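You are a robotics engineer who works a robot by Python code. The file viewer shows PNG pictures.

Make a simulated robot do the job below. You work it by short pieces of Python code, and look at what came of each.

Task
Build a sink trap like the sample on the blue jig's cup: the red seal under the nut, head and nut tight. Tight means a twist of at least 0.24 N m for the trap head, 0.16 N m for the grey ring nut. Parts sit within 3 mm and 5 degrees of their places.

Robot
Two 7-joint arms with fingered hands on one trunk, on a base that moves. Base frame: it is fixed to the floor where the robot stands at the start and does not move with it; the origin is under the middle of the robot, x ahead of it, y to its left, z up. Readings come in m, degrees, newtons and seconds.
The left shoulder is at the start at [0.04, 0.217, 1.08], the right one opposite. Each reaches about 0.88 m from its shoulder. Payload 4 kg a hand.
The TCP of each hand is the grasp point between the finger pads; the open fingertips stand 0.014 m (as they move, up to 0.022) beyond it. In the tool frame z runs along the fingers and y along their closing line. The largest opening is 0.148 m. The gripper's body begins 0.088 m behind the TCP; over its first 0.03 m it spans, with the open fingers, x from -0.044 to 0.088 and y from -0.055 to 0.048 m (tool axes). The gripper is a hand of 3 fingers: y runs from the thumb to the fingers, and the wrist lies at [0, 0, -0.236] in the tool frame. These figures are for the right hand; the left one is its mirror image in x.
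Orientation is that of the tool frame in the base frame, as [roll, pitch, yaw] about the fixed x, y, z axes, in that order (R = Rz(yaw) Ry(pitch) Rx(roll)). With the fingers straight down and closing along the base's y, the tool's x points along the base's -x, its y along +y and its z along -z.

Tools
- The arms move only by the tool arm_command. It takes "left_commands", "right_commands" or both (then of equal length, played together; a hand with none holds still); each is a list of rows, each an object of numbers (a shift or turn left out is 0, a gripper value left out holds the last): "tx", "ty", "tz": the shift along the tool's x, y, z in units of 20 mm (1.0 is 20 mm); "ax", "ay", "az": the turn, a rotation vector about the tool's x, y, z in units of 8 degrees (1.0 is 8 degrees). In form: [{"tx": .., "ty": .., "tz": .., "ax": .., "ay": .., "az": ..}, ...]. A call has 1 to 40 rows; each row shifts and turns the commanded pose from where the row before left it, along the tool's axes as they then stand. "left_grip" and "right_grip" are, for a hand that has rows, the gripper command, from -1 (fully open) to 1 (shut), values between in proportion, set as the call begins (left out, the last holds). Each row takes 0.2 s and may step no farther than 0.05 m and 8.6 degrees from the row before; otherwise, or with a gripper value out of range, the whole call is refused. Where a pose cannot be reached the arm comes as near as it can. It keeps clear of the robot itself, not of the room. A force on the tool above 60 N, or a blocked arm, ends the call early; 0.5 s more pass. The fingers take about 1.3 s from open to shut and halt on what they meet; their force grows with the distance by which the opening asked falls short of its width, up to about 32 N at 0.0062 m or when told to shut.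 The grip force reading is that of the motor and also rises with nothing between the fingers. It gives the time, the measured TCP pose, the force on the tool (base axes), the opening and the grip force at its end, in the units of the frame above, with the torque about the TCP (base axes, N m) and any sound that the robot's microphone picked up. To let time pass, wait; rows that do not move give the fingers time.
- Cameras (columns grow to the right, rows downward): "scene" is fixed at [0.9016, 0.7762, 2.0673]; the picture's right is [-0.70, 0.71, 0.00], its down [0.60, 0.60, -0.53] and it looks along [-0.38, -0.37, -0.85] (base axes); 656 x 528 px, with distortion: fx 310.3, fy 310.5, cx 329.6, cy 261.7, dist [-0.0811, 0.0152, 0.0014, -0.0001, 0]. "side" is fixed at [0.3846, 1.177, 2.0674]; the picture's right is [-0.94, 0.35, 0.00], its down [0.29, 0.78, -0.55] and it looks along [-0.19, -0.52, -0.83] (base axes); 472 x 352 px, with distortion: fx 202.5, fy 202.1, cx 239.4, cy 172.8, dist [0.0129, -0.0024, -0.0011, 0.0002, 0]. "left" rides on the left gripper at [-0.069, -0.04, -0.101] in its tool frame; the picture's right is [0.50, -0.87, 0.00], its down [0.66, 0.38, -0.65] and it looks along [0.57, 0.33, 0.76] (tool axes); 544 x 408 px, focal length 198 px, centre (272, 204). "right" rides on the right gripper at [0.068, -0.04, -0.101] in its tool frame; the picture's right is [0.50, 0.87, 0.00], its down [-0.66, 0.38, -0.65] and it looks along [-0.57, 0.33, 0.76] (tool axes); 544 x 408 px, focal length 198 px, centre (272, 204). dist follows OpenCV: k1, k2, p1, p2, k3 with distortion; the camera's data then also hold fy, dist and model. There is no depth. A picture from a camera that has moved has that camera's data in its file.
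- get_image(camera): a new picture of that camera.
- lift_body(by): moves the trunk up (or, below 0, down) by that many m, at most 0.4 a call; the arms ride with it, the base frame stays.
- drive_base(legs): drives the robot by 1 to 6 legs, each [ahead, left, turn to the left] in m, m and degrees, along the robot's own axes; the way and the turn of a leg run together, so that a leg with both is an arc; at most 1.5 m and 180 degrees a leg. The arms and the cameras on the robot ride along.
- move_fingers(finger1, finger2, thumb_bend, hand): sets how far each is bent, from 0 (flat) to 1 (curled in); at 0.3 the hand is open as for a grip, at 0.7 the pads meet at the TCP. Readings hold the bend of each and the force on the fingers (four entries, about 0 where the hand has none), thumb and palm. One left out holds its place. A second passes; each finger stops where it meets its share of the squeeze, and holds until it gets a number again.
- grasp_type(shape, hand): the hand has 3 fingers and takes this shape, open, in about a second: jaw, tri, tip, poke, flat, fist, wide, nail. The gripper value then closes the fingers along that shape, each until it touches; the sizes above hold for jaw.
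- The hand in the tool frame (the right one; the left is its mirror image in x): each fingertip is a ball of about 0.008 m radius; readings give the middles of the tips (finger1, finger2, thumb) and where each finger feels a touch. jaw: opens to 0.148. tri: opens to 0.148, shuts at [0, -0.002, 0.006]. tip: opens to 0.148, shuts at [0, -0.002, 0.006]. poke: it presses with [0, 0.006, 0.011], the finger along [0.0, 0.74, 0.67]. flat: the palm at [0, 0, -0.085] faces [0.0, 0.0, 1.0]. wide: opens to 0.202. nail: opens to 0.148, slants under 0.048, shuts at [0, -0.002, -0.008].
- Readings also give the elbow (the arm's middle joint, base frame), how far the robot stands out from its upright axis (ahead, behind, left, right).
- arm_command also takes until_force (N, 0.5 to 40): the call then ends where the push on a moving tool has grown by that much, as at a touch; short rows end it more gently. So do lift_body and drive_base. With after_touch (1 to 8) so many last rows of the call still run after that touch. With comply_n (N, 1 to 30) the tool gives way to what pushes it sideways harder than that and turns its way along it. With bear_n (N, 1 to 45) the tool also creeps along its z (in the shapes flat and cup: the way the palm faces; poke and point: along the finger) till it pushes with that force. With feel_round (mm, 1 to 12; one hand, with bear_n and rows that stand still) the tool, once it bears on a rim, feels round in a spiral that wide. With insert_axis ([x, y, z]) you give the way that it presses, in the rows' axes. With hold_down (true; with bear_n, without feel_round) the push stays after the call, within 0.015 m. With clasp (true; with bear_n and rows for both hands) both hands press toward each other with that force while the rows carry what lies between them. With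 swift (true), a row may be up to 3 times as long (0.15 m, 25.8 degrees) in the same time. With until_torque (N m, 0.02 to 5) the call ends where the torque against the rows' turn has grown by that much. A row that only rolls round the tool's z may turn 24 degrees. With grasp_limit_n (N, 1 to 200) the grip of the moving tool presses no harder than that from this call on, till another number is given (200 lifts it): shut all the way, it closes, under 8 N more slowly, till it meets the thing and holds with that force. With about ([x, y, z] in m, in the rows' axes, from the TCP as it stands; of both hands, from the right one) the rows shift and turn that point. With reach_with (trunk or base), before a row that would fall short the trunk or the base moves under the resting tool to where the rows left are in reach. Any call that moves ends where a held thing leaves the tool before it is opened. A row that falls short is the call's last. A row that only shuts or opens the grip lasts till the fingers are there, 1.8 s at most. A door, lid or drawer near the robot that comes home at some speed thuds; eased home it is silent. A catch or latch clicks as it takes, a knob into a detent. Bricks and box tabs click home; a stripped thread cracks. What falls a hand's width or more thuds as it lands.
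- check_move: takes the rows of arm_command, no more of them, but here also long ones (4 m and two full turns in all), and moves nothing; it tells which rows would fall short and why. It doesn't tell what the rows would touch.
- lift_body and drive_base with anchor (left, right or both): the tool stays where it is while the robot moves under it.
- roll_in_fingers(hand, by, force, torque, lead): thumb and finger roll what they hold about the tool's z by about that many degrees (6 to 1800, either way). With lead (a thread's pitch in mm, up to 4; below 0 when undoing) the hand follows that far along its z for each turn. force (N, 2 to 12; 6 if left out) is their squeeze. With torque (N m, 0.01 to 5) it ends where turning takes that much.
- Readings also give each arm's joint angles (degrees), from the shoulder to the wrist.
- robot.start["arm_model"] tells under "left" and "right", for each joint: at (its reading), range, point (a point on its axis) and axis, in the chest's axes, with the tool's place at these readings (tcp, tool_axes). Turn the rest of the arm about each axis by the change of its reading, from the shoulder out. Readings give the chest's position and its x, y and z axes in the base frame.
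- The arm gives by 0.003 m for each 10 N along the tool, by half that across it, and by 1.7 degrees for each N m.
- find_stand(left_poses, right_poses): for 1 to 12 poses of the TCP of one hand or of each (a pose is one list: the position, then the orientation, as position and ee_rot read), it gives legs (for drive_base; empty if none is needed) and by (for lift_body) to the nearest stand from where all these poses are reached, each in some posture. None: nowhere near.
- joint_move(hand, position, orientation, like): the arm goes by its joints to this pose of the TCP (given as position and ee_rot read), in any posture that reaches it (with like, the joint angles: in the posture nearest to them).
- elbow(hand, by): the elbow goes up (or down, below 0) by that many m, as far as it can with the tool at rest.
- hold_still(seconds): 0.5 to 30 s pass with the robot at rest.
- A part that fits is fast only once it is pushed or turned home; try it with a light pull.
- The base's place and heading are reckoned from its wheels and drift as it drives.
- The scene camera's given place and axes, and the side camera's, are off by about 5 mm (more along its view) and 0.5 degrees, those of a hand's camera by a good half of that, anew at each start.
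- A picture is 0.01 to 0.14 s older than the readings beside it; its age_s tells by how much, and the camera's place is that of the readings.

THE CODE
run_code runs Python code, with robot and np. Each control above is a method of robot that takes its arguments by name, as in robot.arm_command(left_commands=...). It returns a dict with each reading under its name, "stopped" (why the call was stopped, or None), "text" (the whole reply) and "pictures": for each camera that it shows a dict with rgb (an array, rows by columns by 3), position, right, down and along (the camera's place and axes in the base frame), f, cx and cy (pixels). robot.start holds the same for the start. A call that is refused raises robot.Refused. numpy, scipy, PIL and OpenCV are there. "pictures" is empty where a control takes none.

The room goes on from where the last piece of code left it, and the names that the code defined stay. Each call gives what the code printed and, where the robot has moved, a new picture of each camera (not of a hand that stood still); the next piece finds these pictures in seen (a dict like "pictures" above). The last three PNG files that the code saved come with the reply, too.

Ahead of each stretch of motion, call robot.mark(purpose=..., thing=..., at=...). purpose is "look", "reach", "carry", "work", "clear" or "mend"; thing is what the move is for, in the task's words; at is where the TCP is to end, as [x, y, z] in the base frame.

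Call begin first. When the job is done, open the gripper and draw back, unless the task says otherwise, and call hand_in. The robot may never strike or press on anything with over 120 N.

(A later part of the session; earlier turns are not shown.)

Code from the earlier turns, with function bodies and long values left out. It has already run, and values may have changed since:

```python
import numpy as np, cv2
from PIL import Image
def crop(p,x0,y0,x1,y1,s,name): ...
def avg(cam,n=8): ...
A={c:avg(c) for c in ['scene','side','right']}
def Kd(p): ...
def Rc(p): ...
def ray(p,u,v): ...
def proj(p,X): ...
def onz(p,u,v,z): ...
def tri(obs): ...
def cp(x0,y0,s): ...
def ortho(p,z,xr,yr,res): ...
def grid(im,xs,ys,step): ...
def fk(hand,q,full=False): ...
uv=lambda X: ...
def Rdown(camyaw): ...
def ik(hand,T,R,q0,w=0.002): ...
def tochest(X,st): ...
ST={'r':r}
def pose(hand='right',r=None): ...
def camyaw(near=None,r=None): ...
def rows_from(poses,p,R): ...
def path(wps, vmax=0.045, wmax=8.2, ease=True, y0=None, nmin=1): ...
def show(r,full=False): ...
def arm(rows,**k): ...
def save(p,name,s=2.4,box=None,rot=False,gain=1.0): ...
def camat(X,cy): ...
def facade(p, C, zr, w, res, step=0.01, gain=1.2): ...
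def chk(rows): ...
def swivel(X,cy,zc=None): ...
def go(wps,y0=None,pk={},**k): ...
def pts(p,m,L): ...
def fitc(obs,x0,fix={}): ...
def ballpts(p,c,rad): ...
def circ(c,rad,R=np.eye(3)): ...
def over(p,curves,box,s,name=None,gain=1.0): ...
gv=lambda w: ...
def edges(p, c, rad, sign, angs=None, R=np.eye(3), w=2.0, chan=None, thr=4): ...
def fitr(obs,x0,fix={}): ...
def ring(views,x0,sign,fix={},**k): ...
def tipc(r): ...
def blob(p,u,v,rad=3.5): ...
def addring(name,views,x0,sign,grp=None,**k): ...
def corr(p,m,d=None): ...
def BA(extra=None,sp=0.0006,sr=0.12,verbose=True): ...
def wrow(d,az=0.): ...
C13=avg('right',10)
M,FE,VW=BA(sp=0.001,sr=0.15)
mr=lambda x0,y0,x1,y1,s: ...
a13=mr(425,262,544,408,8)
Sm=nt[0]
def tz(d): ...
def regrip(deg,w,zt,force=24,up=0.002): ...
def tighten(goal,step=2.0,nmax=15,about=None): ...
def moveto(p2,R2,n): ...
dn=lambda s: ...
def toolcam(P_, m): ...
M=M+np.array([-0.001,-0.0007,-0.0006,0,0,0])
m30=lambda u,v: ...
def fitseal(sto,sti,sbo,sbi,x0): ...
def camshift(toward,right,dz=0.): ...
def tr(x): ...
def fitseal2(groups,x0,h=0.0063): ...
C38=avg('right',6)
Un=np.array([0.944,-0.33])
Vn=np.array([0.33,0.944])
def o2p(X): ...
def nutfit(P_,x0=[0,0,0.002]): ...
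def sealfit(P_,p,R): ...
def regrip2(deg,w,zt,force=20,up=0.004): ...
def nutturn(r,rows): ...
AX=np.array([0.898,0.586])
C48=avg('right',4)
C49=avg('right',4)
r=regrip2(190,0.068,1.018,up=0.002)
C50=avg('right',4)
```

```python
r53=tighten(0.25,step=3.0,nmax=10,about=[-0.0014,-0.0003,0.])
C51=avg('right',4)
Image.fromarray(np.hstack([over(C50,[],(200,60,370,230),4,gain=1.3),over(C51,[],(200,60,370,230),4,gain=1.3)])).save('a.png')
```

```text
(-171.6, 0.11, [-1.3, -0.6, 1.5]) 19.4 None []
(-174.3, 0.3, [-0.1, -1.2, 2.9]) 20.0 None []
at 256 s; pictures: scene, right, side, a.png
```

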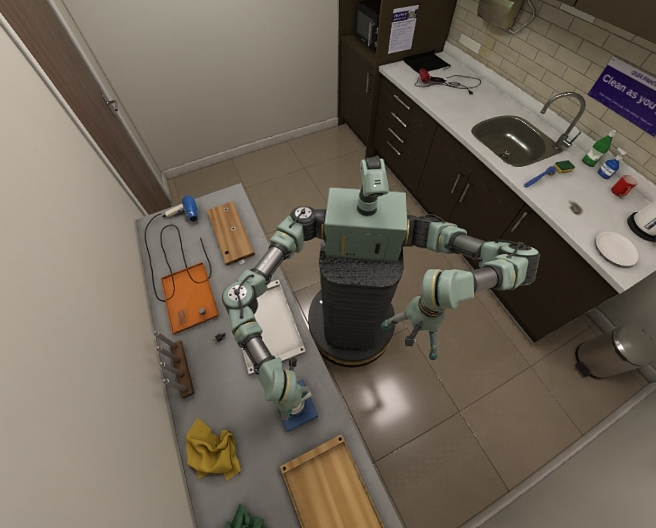

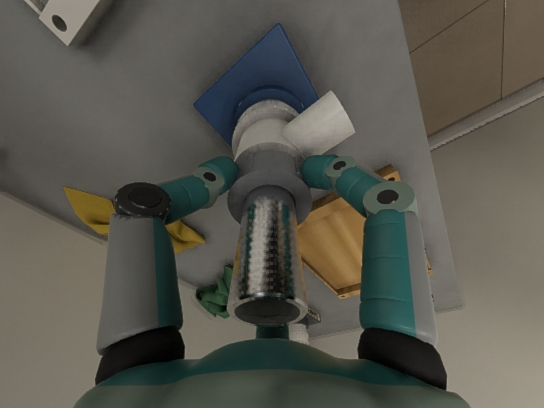

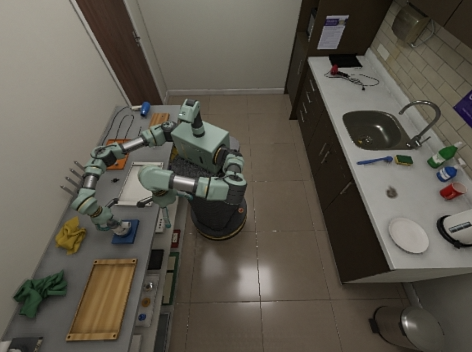

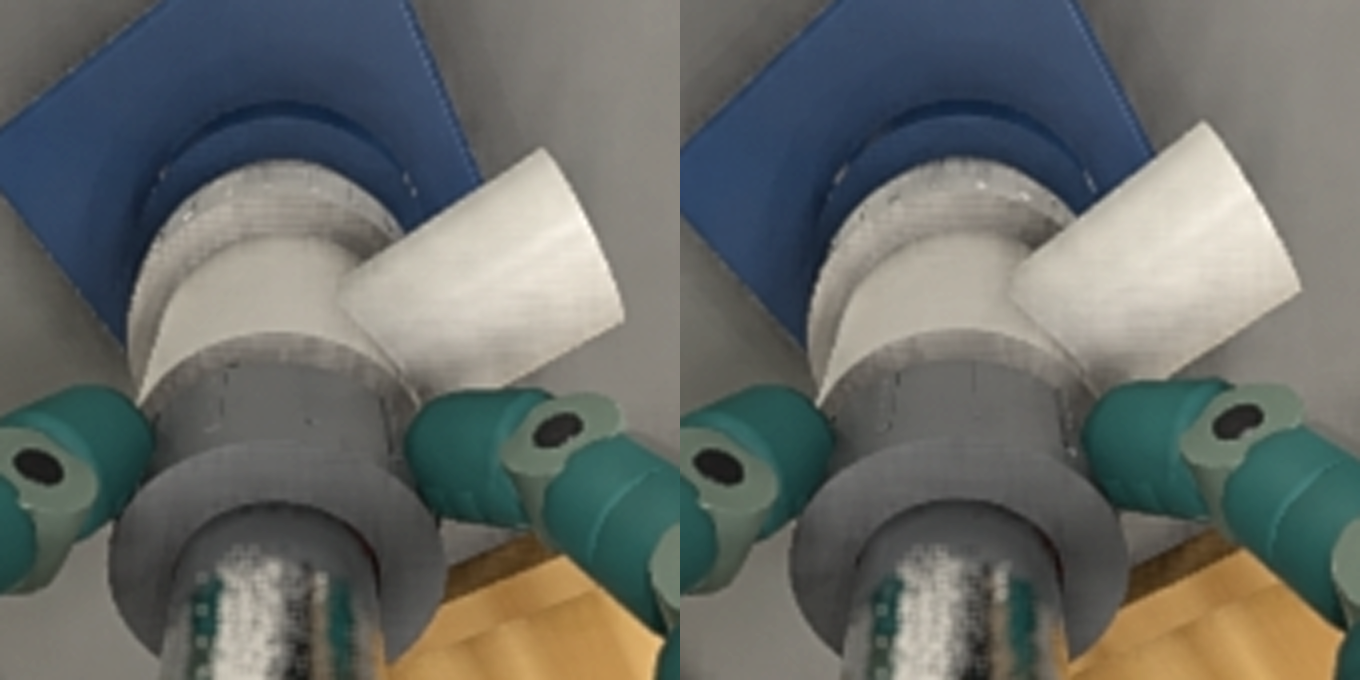

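```python
r54=arm([tz(-0.001)]*3+[{}]*2)
C52=avg('right',4)
ok=r54['right_force'][2]<-2
print('pull',r54['right_force'],r54.get('right_mean force'),r54['right_ft_torque'])
Image.fromarray(np.hstack([over(C51,[],(200,60,370,335),3.5,gain=1.3),over(C52,[],(200,60,370,335),3.5,gain=1.3)])).save('a.png')
```

```text
time=257.7; stopped=None; position=[0.8978, 0.5865, 1.0155]; ee_rot=[-179.8, 0.2, -174.3]; force=[0.8, 1.0, -1.4]; ft_torque=[0.03, -0.04, 0.3]; grip_width=0.0484; gripper_force=20.0; finger forces=[17.3, 20.5, 0.1, 0.0, 19.1, 0.0]; joint angles=[96.6, 27.6, -91.6, 69.5, -123.1, 114.4, 128.5]; chest position=[0.3097, 0.3502, 1.197]
  >> ["right joints allow a turn about the tool's z of: [60.0, -300.0]"]
pull [0.8, 1.0, -1.4] [0.16, 0.92, -0.28] [0.03, -0.04, 0.3]
at 258 s; pictures: scene, side, a.png
```

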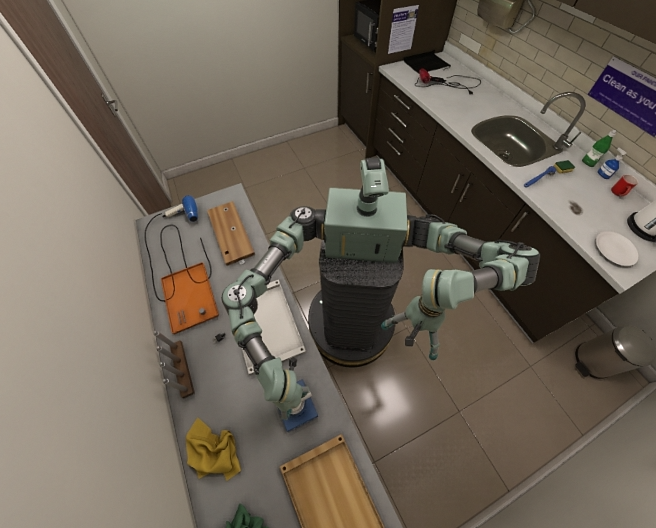

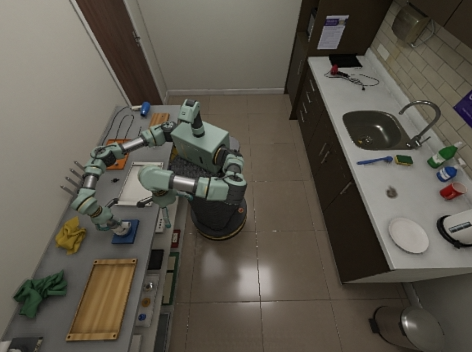

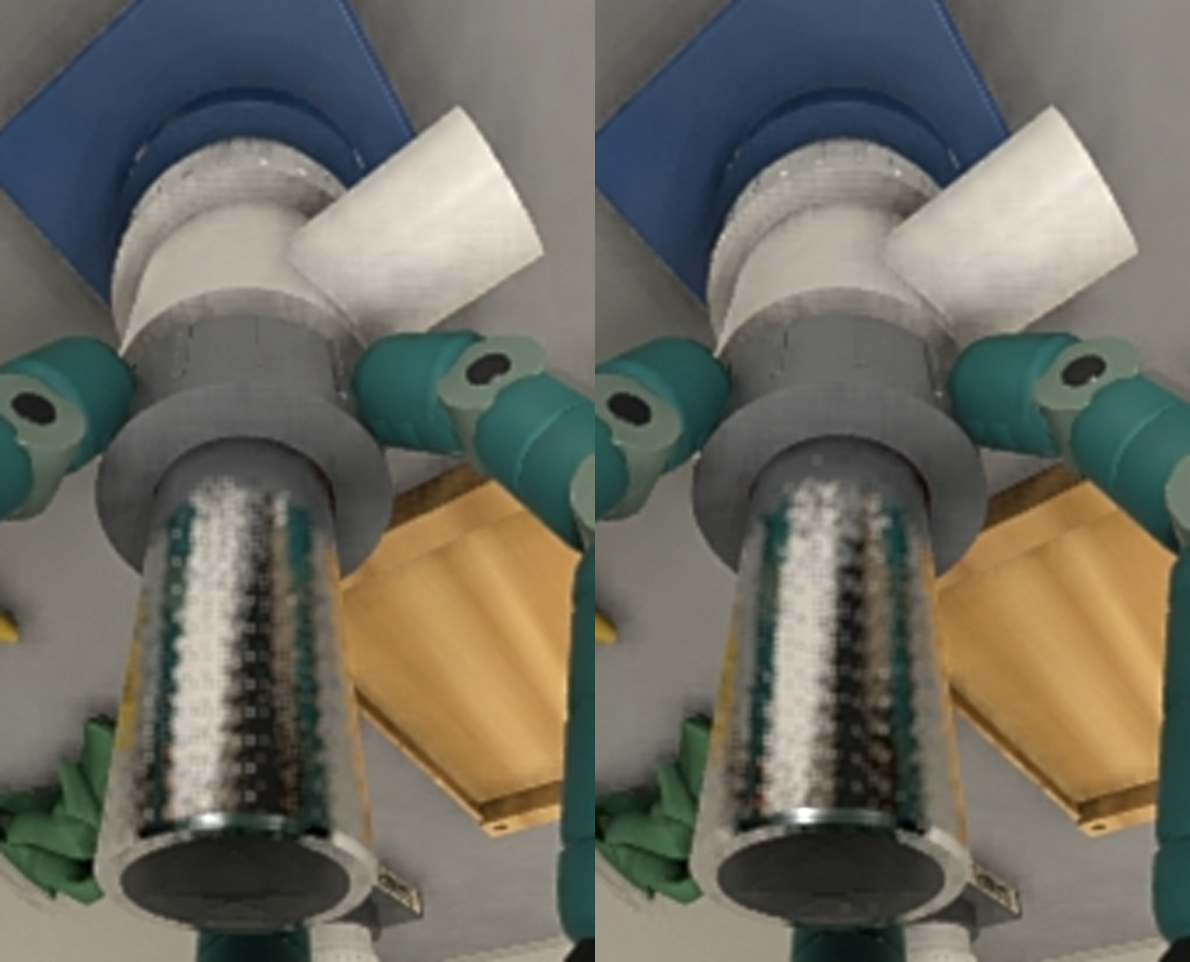

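```python
r55=arm([tz(-0.0007)]*5,until_force=4)
if r55['right_position'][2]<1.0185:
    robot.mark(purpose='clear',thing='grey ring nut',at=[0.80,0.50,1.16])
    arm([{}],right_grip=gv(0.085))
    C53=avg('right',8);r56=ST['r']
    cy=camyaw(35)
    go([[0.898,0.586,1.07,cy],[0.896,0.584,1.115,cy],[0.87,0.562,1.145,cy+4],[0.79,0.49,1.15,cy+12]],y0=cy)
    C54=avg('right',10);r57=ST['r']
    save(C54,'a.png',2.4)
    q=corr(C54,M);q2_=corr(C49,M)
    Image.fromarray(np.hstack([facade(q,[0.898,0.586],(0.83,1.13),0.08,0.0003),facade(q2_,Sm,(0.83,1.13),0.08,0.0003)])).save('b.png')
```

```text
time=259.0; stopped=stopped in row 4 (right hand): the force on the tool changed by as much as was asked; the commanded pose now lies on the row's line, as far along as the tool got; position=[0.8976, 0.5862, 1.0154]; ee_rot=[-179.9, 0.2, -174.3]; force=[0.1, 1.6, 0.2]; ft_torque=[0.01, -0.07, 0.28]; grip_width=0.049; gripper_force=20.4; finger forces=[16.5, 21.6, 0.1, 0.1, 20.1, 0.0]; joint angles=[96.5, 27.8, -91.5, 69.7, -123.1, 114.2, 128.6]; chest position=[0.3094, 0.3501, 1.1971]
  >> ["right joints allow a turn about the tool's z of: [60.0, -300.0]", "stopped in row 4 (right hand): the force on the tool changed by as much as was asked; the commanded pose now lies on the row's line, as far along as the tool got"]
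time=261.1; stopped=None; position=[0.8972, 0.5873, 1.0152]; ee_rot=[-179.8, -0.1, -175.0]; force=[0.2, 0.2, 0.5]; ft_torque=[0.0, 0.01, 0.02]; grip_width=0.0844; gripper_force=0.1; finger forces=[0.0, 0.0, 0.0, 0.1, 0.1, 0.0]; joint angles=[96.4, 27.7, -91.5, 69.3, -123.2, 114.2, 129.1]; chest position=[0.3081, 0.3506, 1.1971]
  >> ["right joints allow a turn about the tool's z of: [60.0, -300.0]"]
time=263.0; stopped=None; position=[0.7908, 0.4906, 1.1471]; ee_rot=[180.0, 0.4, -163.0]; force=[-0.3, 0.7, -0.5]; ft_torque=[0.0, 0.0, -0.01]; grip_width=0.0845; gripper_force=0.1; finger forces=[0.0, 0.1, 0.1, 0.1, 0.1, 0.1]; joint angles=[113.8, 40.2, -88.1, 100.8, -115.6, 129.2, 129.8]; chest position=[0.3085, 0.3508, 1.1908]
  >> ["right joints allow a turn about the tool's z of: [60.0, -300.0]"]
at 263 s; pictures: scene, right, side, a.png, b.png
```

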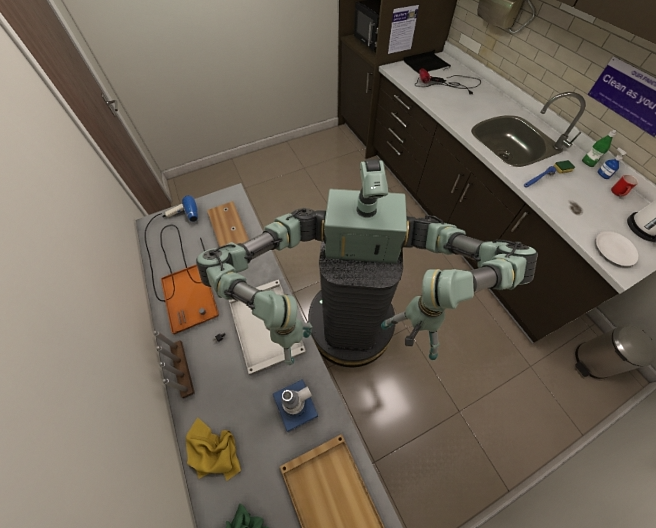

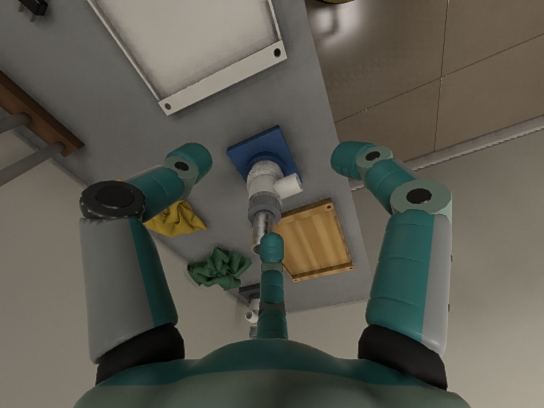

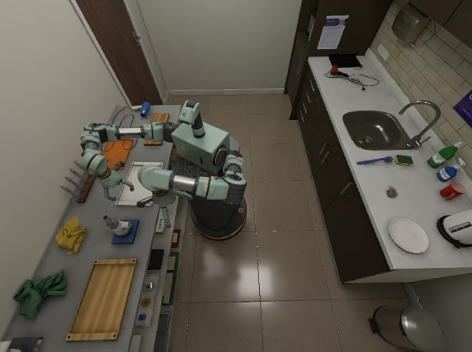

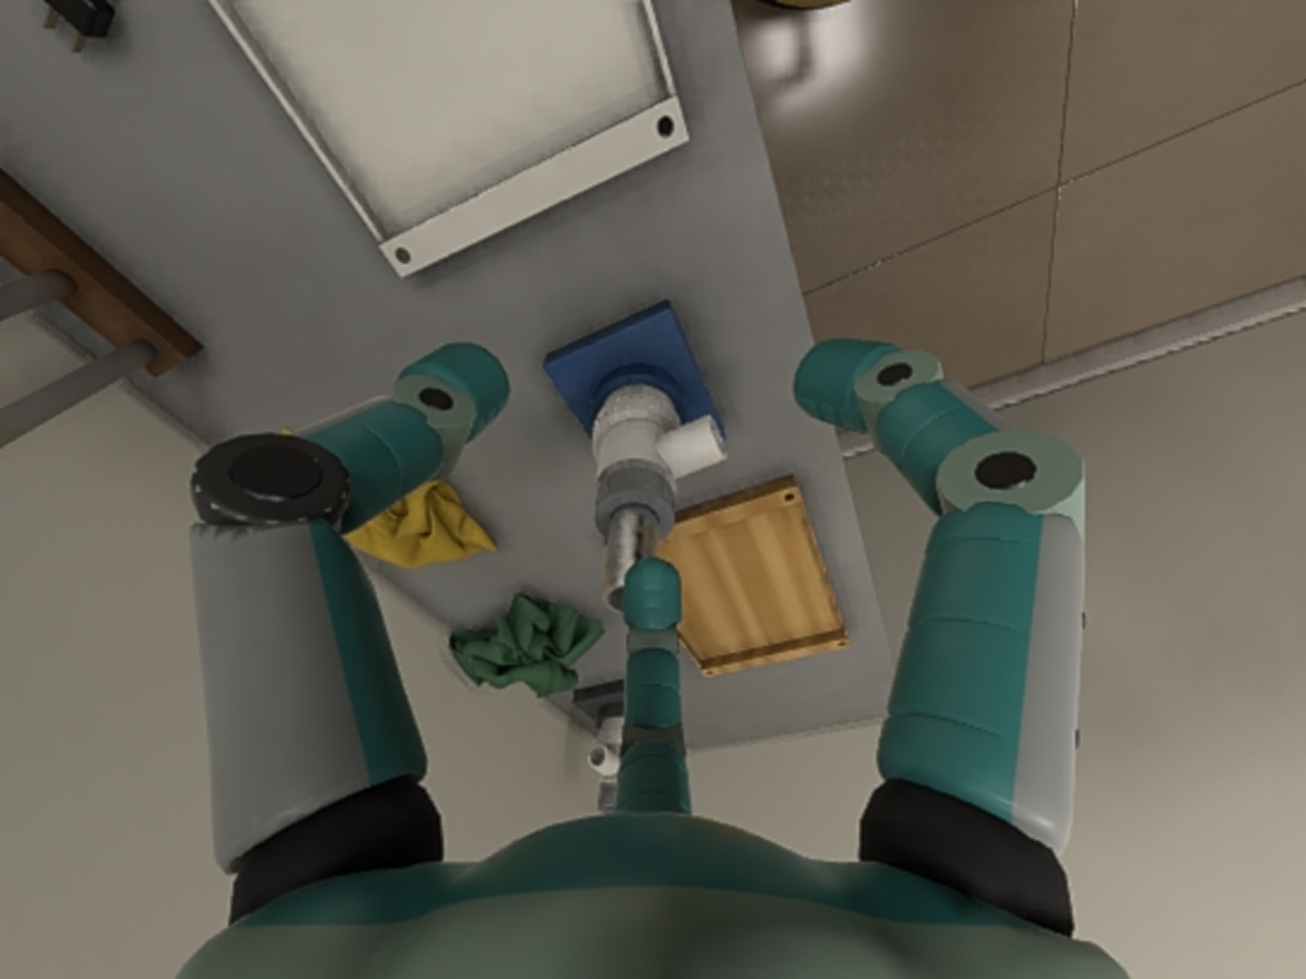

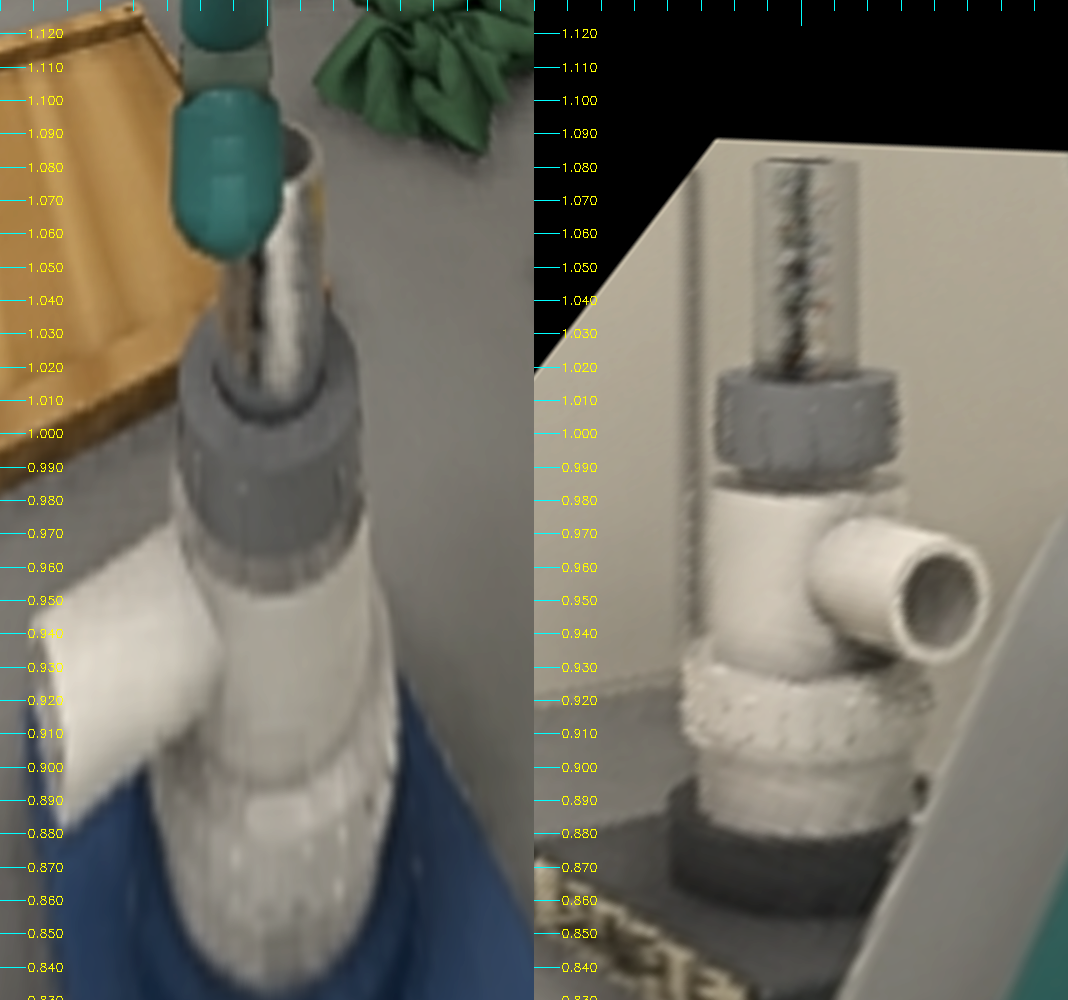

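```python
q=corr(C54,M);p57=np.array(r57['right_position'])
t=toolcam(C53,M);z53=r56['right_position'][2]
def fitany(t,x0,rad,angs,w=3):
    x,e,n,o=ring([t],list(x0)+[rad],0,{'r':rad},angs=angs,w=w);return x,e,n
xn,e,n=fitany(t,[-0.0014,0.0003,0.004],.0273,np.r_[np.arange(-10,70,4),np.arange(100,150,4),np.arange(-90,-40,4)]);print('nut top',tr(xn),e,n,'z',xn[2]+z53)
ims=over(t,[proj(t,circ([xn[0],xn[1],1.0195-z53],.0273)),proj(t,circ([xn[0],xn[1],1.083-z53],.016)),proj(t,circ([xn[0],xn[1],0.9875-z53],.0295))],(200,90,360,335),4.3,gain=1.3)
Image.fromarray(ims).save('a.png')
E={c:avg(c,4) for c in ['scene']}
Image.fromarray(np.hstack([over(A['scene'],[],(130,170,400,528),2.6),over(E['scene'],[],(130,170,400,528),2.6)])).save('b.png')
for px in [(393,975),(770,1040),(890,962),(530,905)]:
    X=onz(corr(C13,M),*a13(*px),0.867);print((X[:2]-Sm[:2])@Un,(X[:2]-Sm[:2])@Vn)
for k in ('J1','J2'): print(k,(FE[k][:2]-[.8985,.586])@Un,(FE[k][:2]-[.8985,.586])@Vn)
```

```text
nut top toward -1.0 right -0.6 z 5.1 r 27.3 0.07 32 z 1.0203000000000002
-0.052714769219889136 0.0789081728435813
-0.05543646951088757 -0.06641765979236375
-0.006734848936085659 -0.0647565312576673
-0.004215450590860677 0.0801003353940459
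J1 -0.058538791034466735 0.07177451883152436
J2 0.05884250578521809 0.0710128026629516
at 263 s; pictures: a.png, b.png
```

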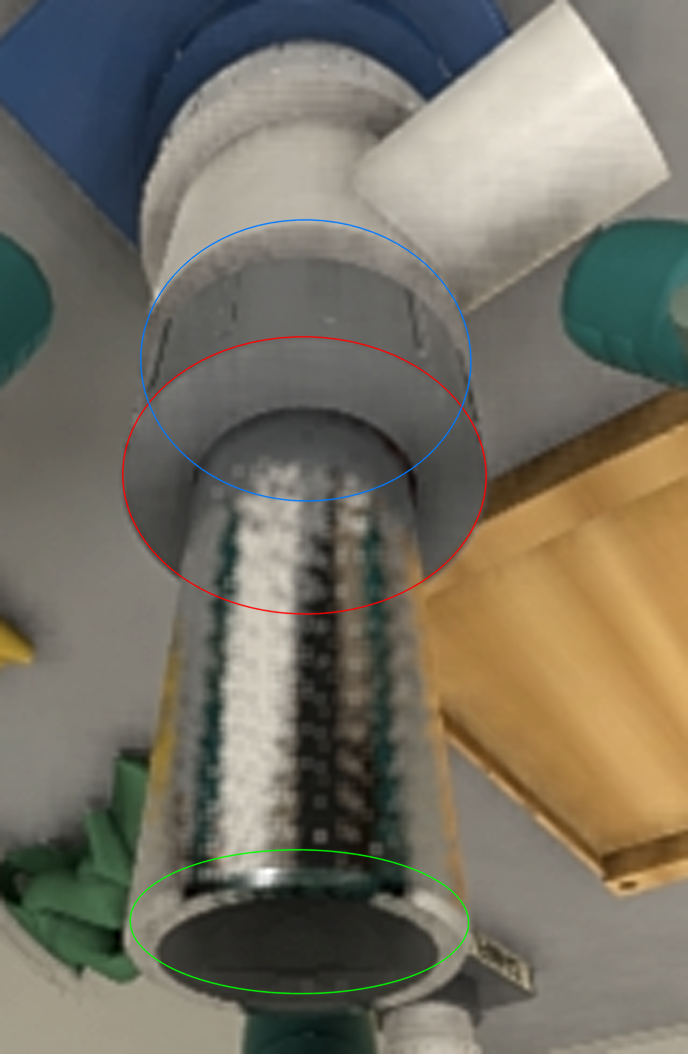

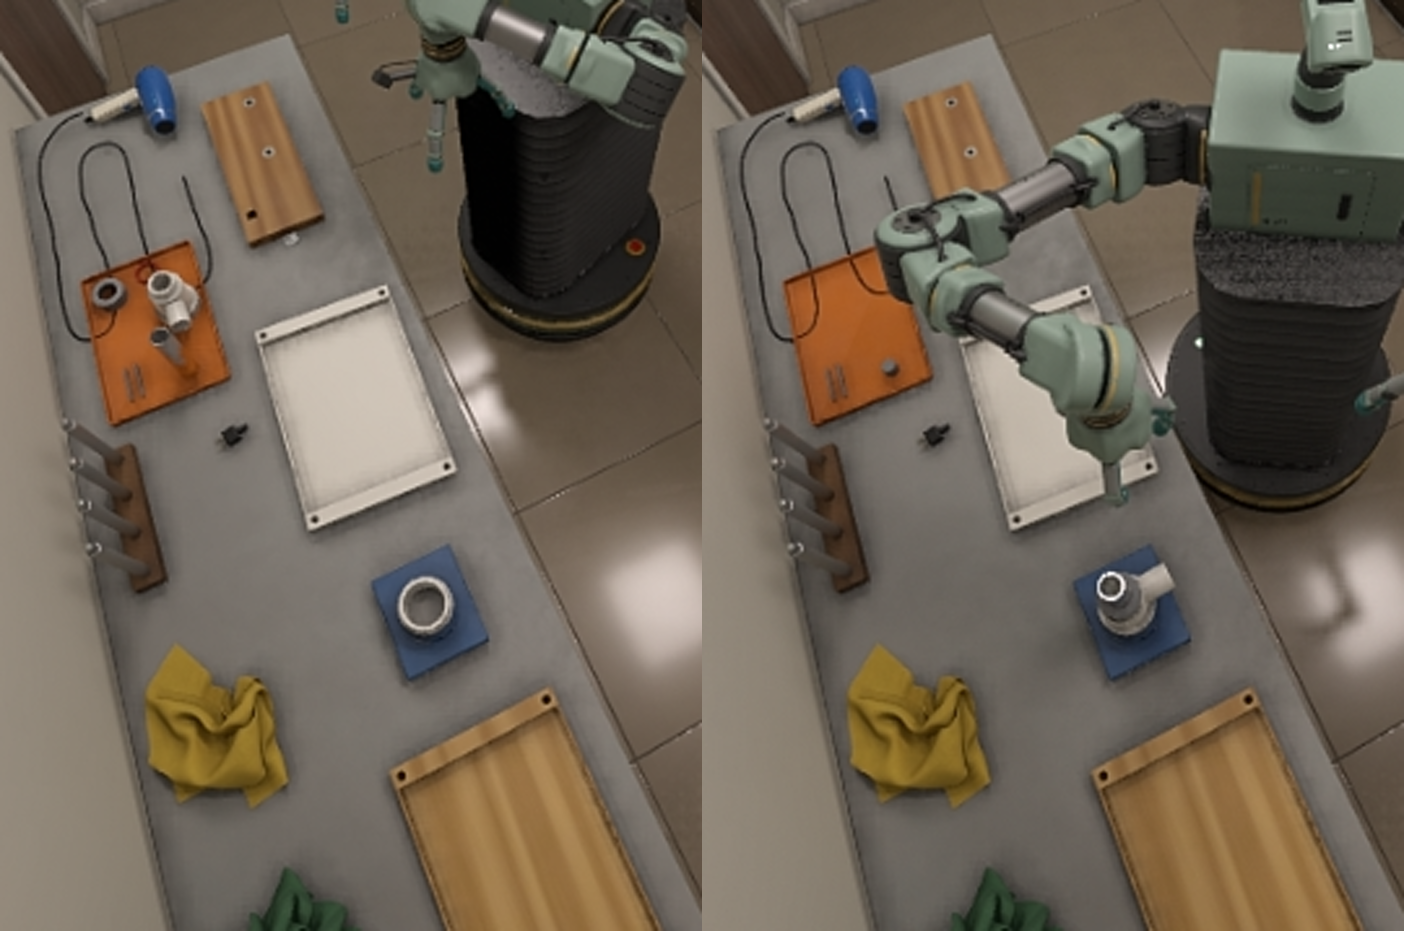

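```python
robot.mark(purpose='clear',thing='grey ring nut',at=[0.791,0.491,1.147])
arm([{}],right_grip=-1)
E={c:avg(c,6) for c in ['scene','side','right']}
Image.fromarray(np.hstack([over(E['scene'],[],(180,290,225,335),12,gain=1.3),over(C38,[],(425,250,500,325),7.2,gain=1.3)[::-1,::-1],over(E['right'],[],(225,135,325,260),4.32,gain=1.3)[::-1,::-1]])).save('a.png')
```

```text
time=264.2; stopped=None; position=[0.7906, 0.4903, 1.1468]; ee_rot=[-179.9, 0.1, -163.0]; force=[0.0, -0.1, 0.7]; ft_torque=[0.02, 0.03, -0.01]; grip_width=0.1474; gripper_force=0.2; finger forces=[0.0, 0.1, 0.0, 0.2, 0.0, 0.1]; joint angles=[113.8, 40.2, -88.2, 100.8, -115.5, 129.3, 129.8]; chest position=[0.3085, 0.3508, 1.1908]
  >> ["right joints allow a turn about the tool's z of: [60.0, -300.0]"]
at 264 s; pictures: scene, right, side, a.png
```

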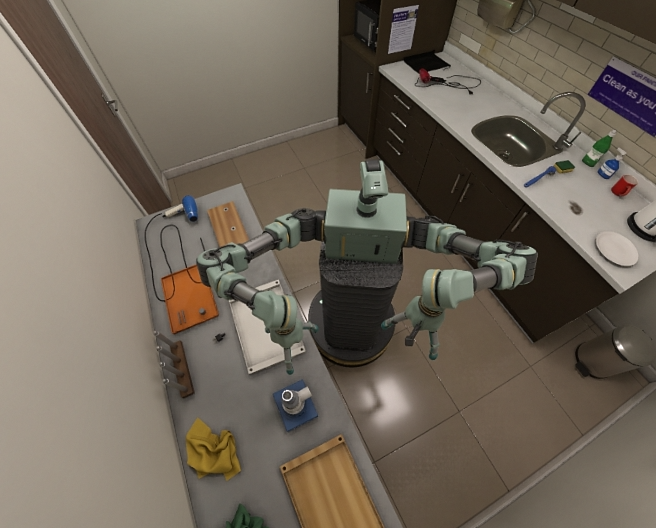

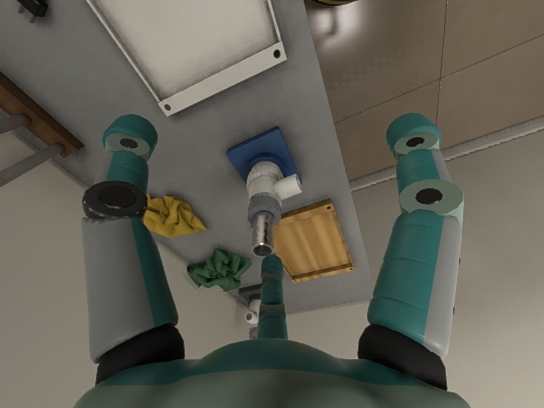

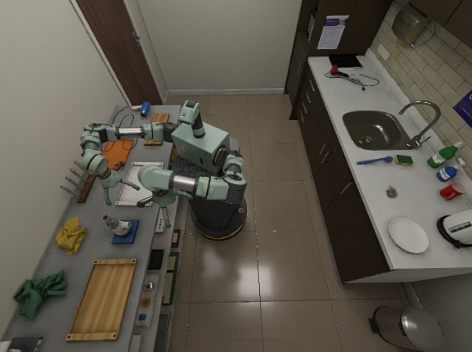

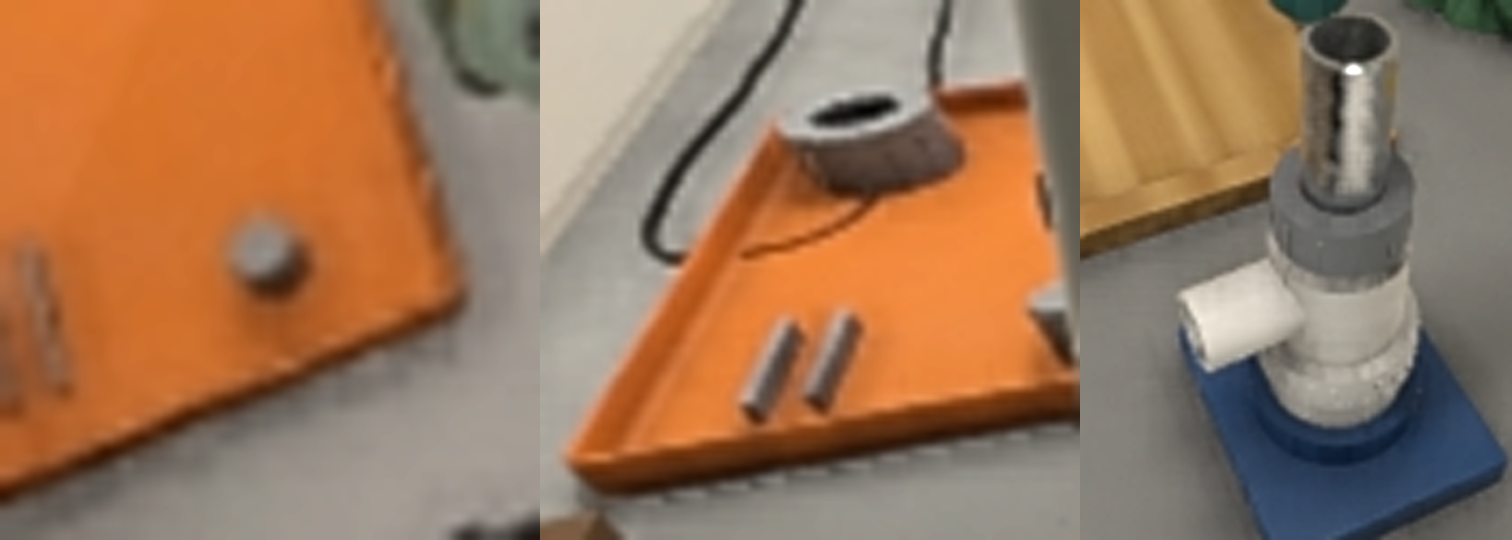

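Request:
hand_in()

```text
Handed in.
```

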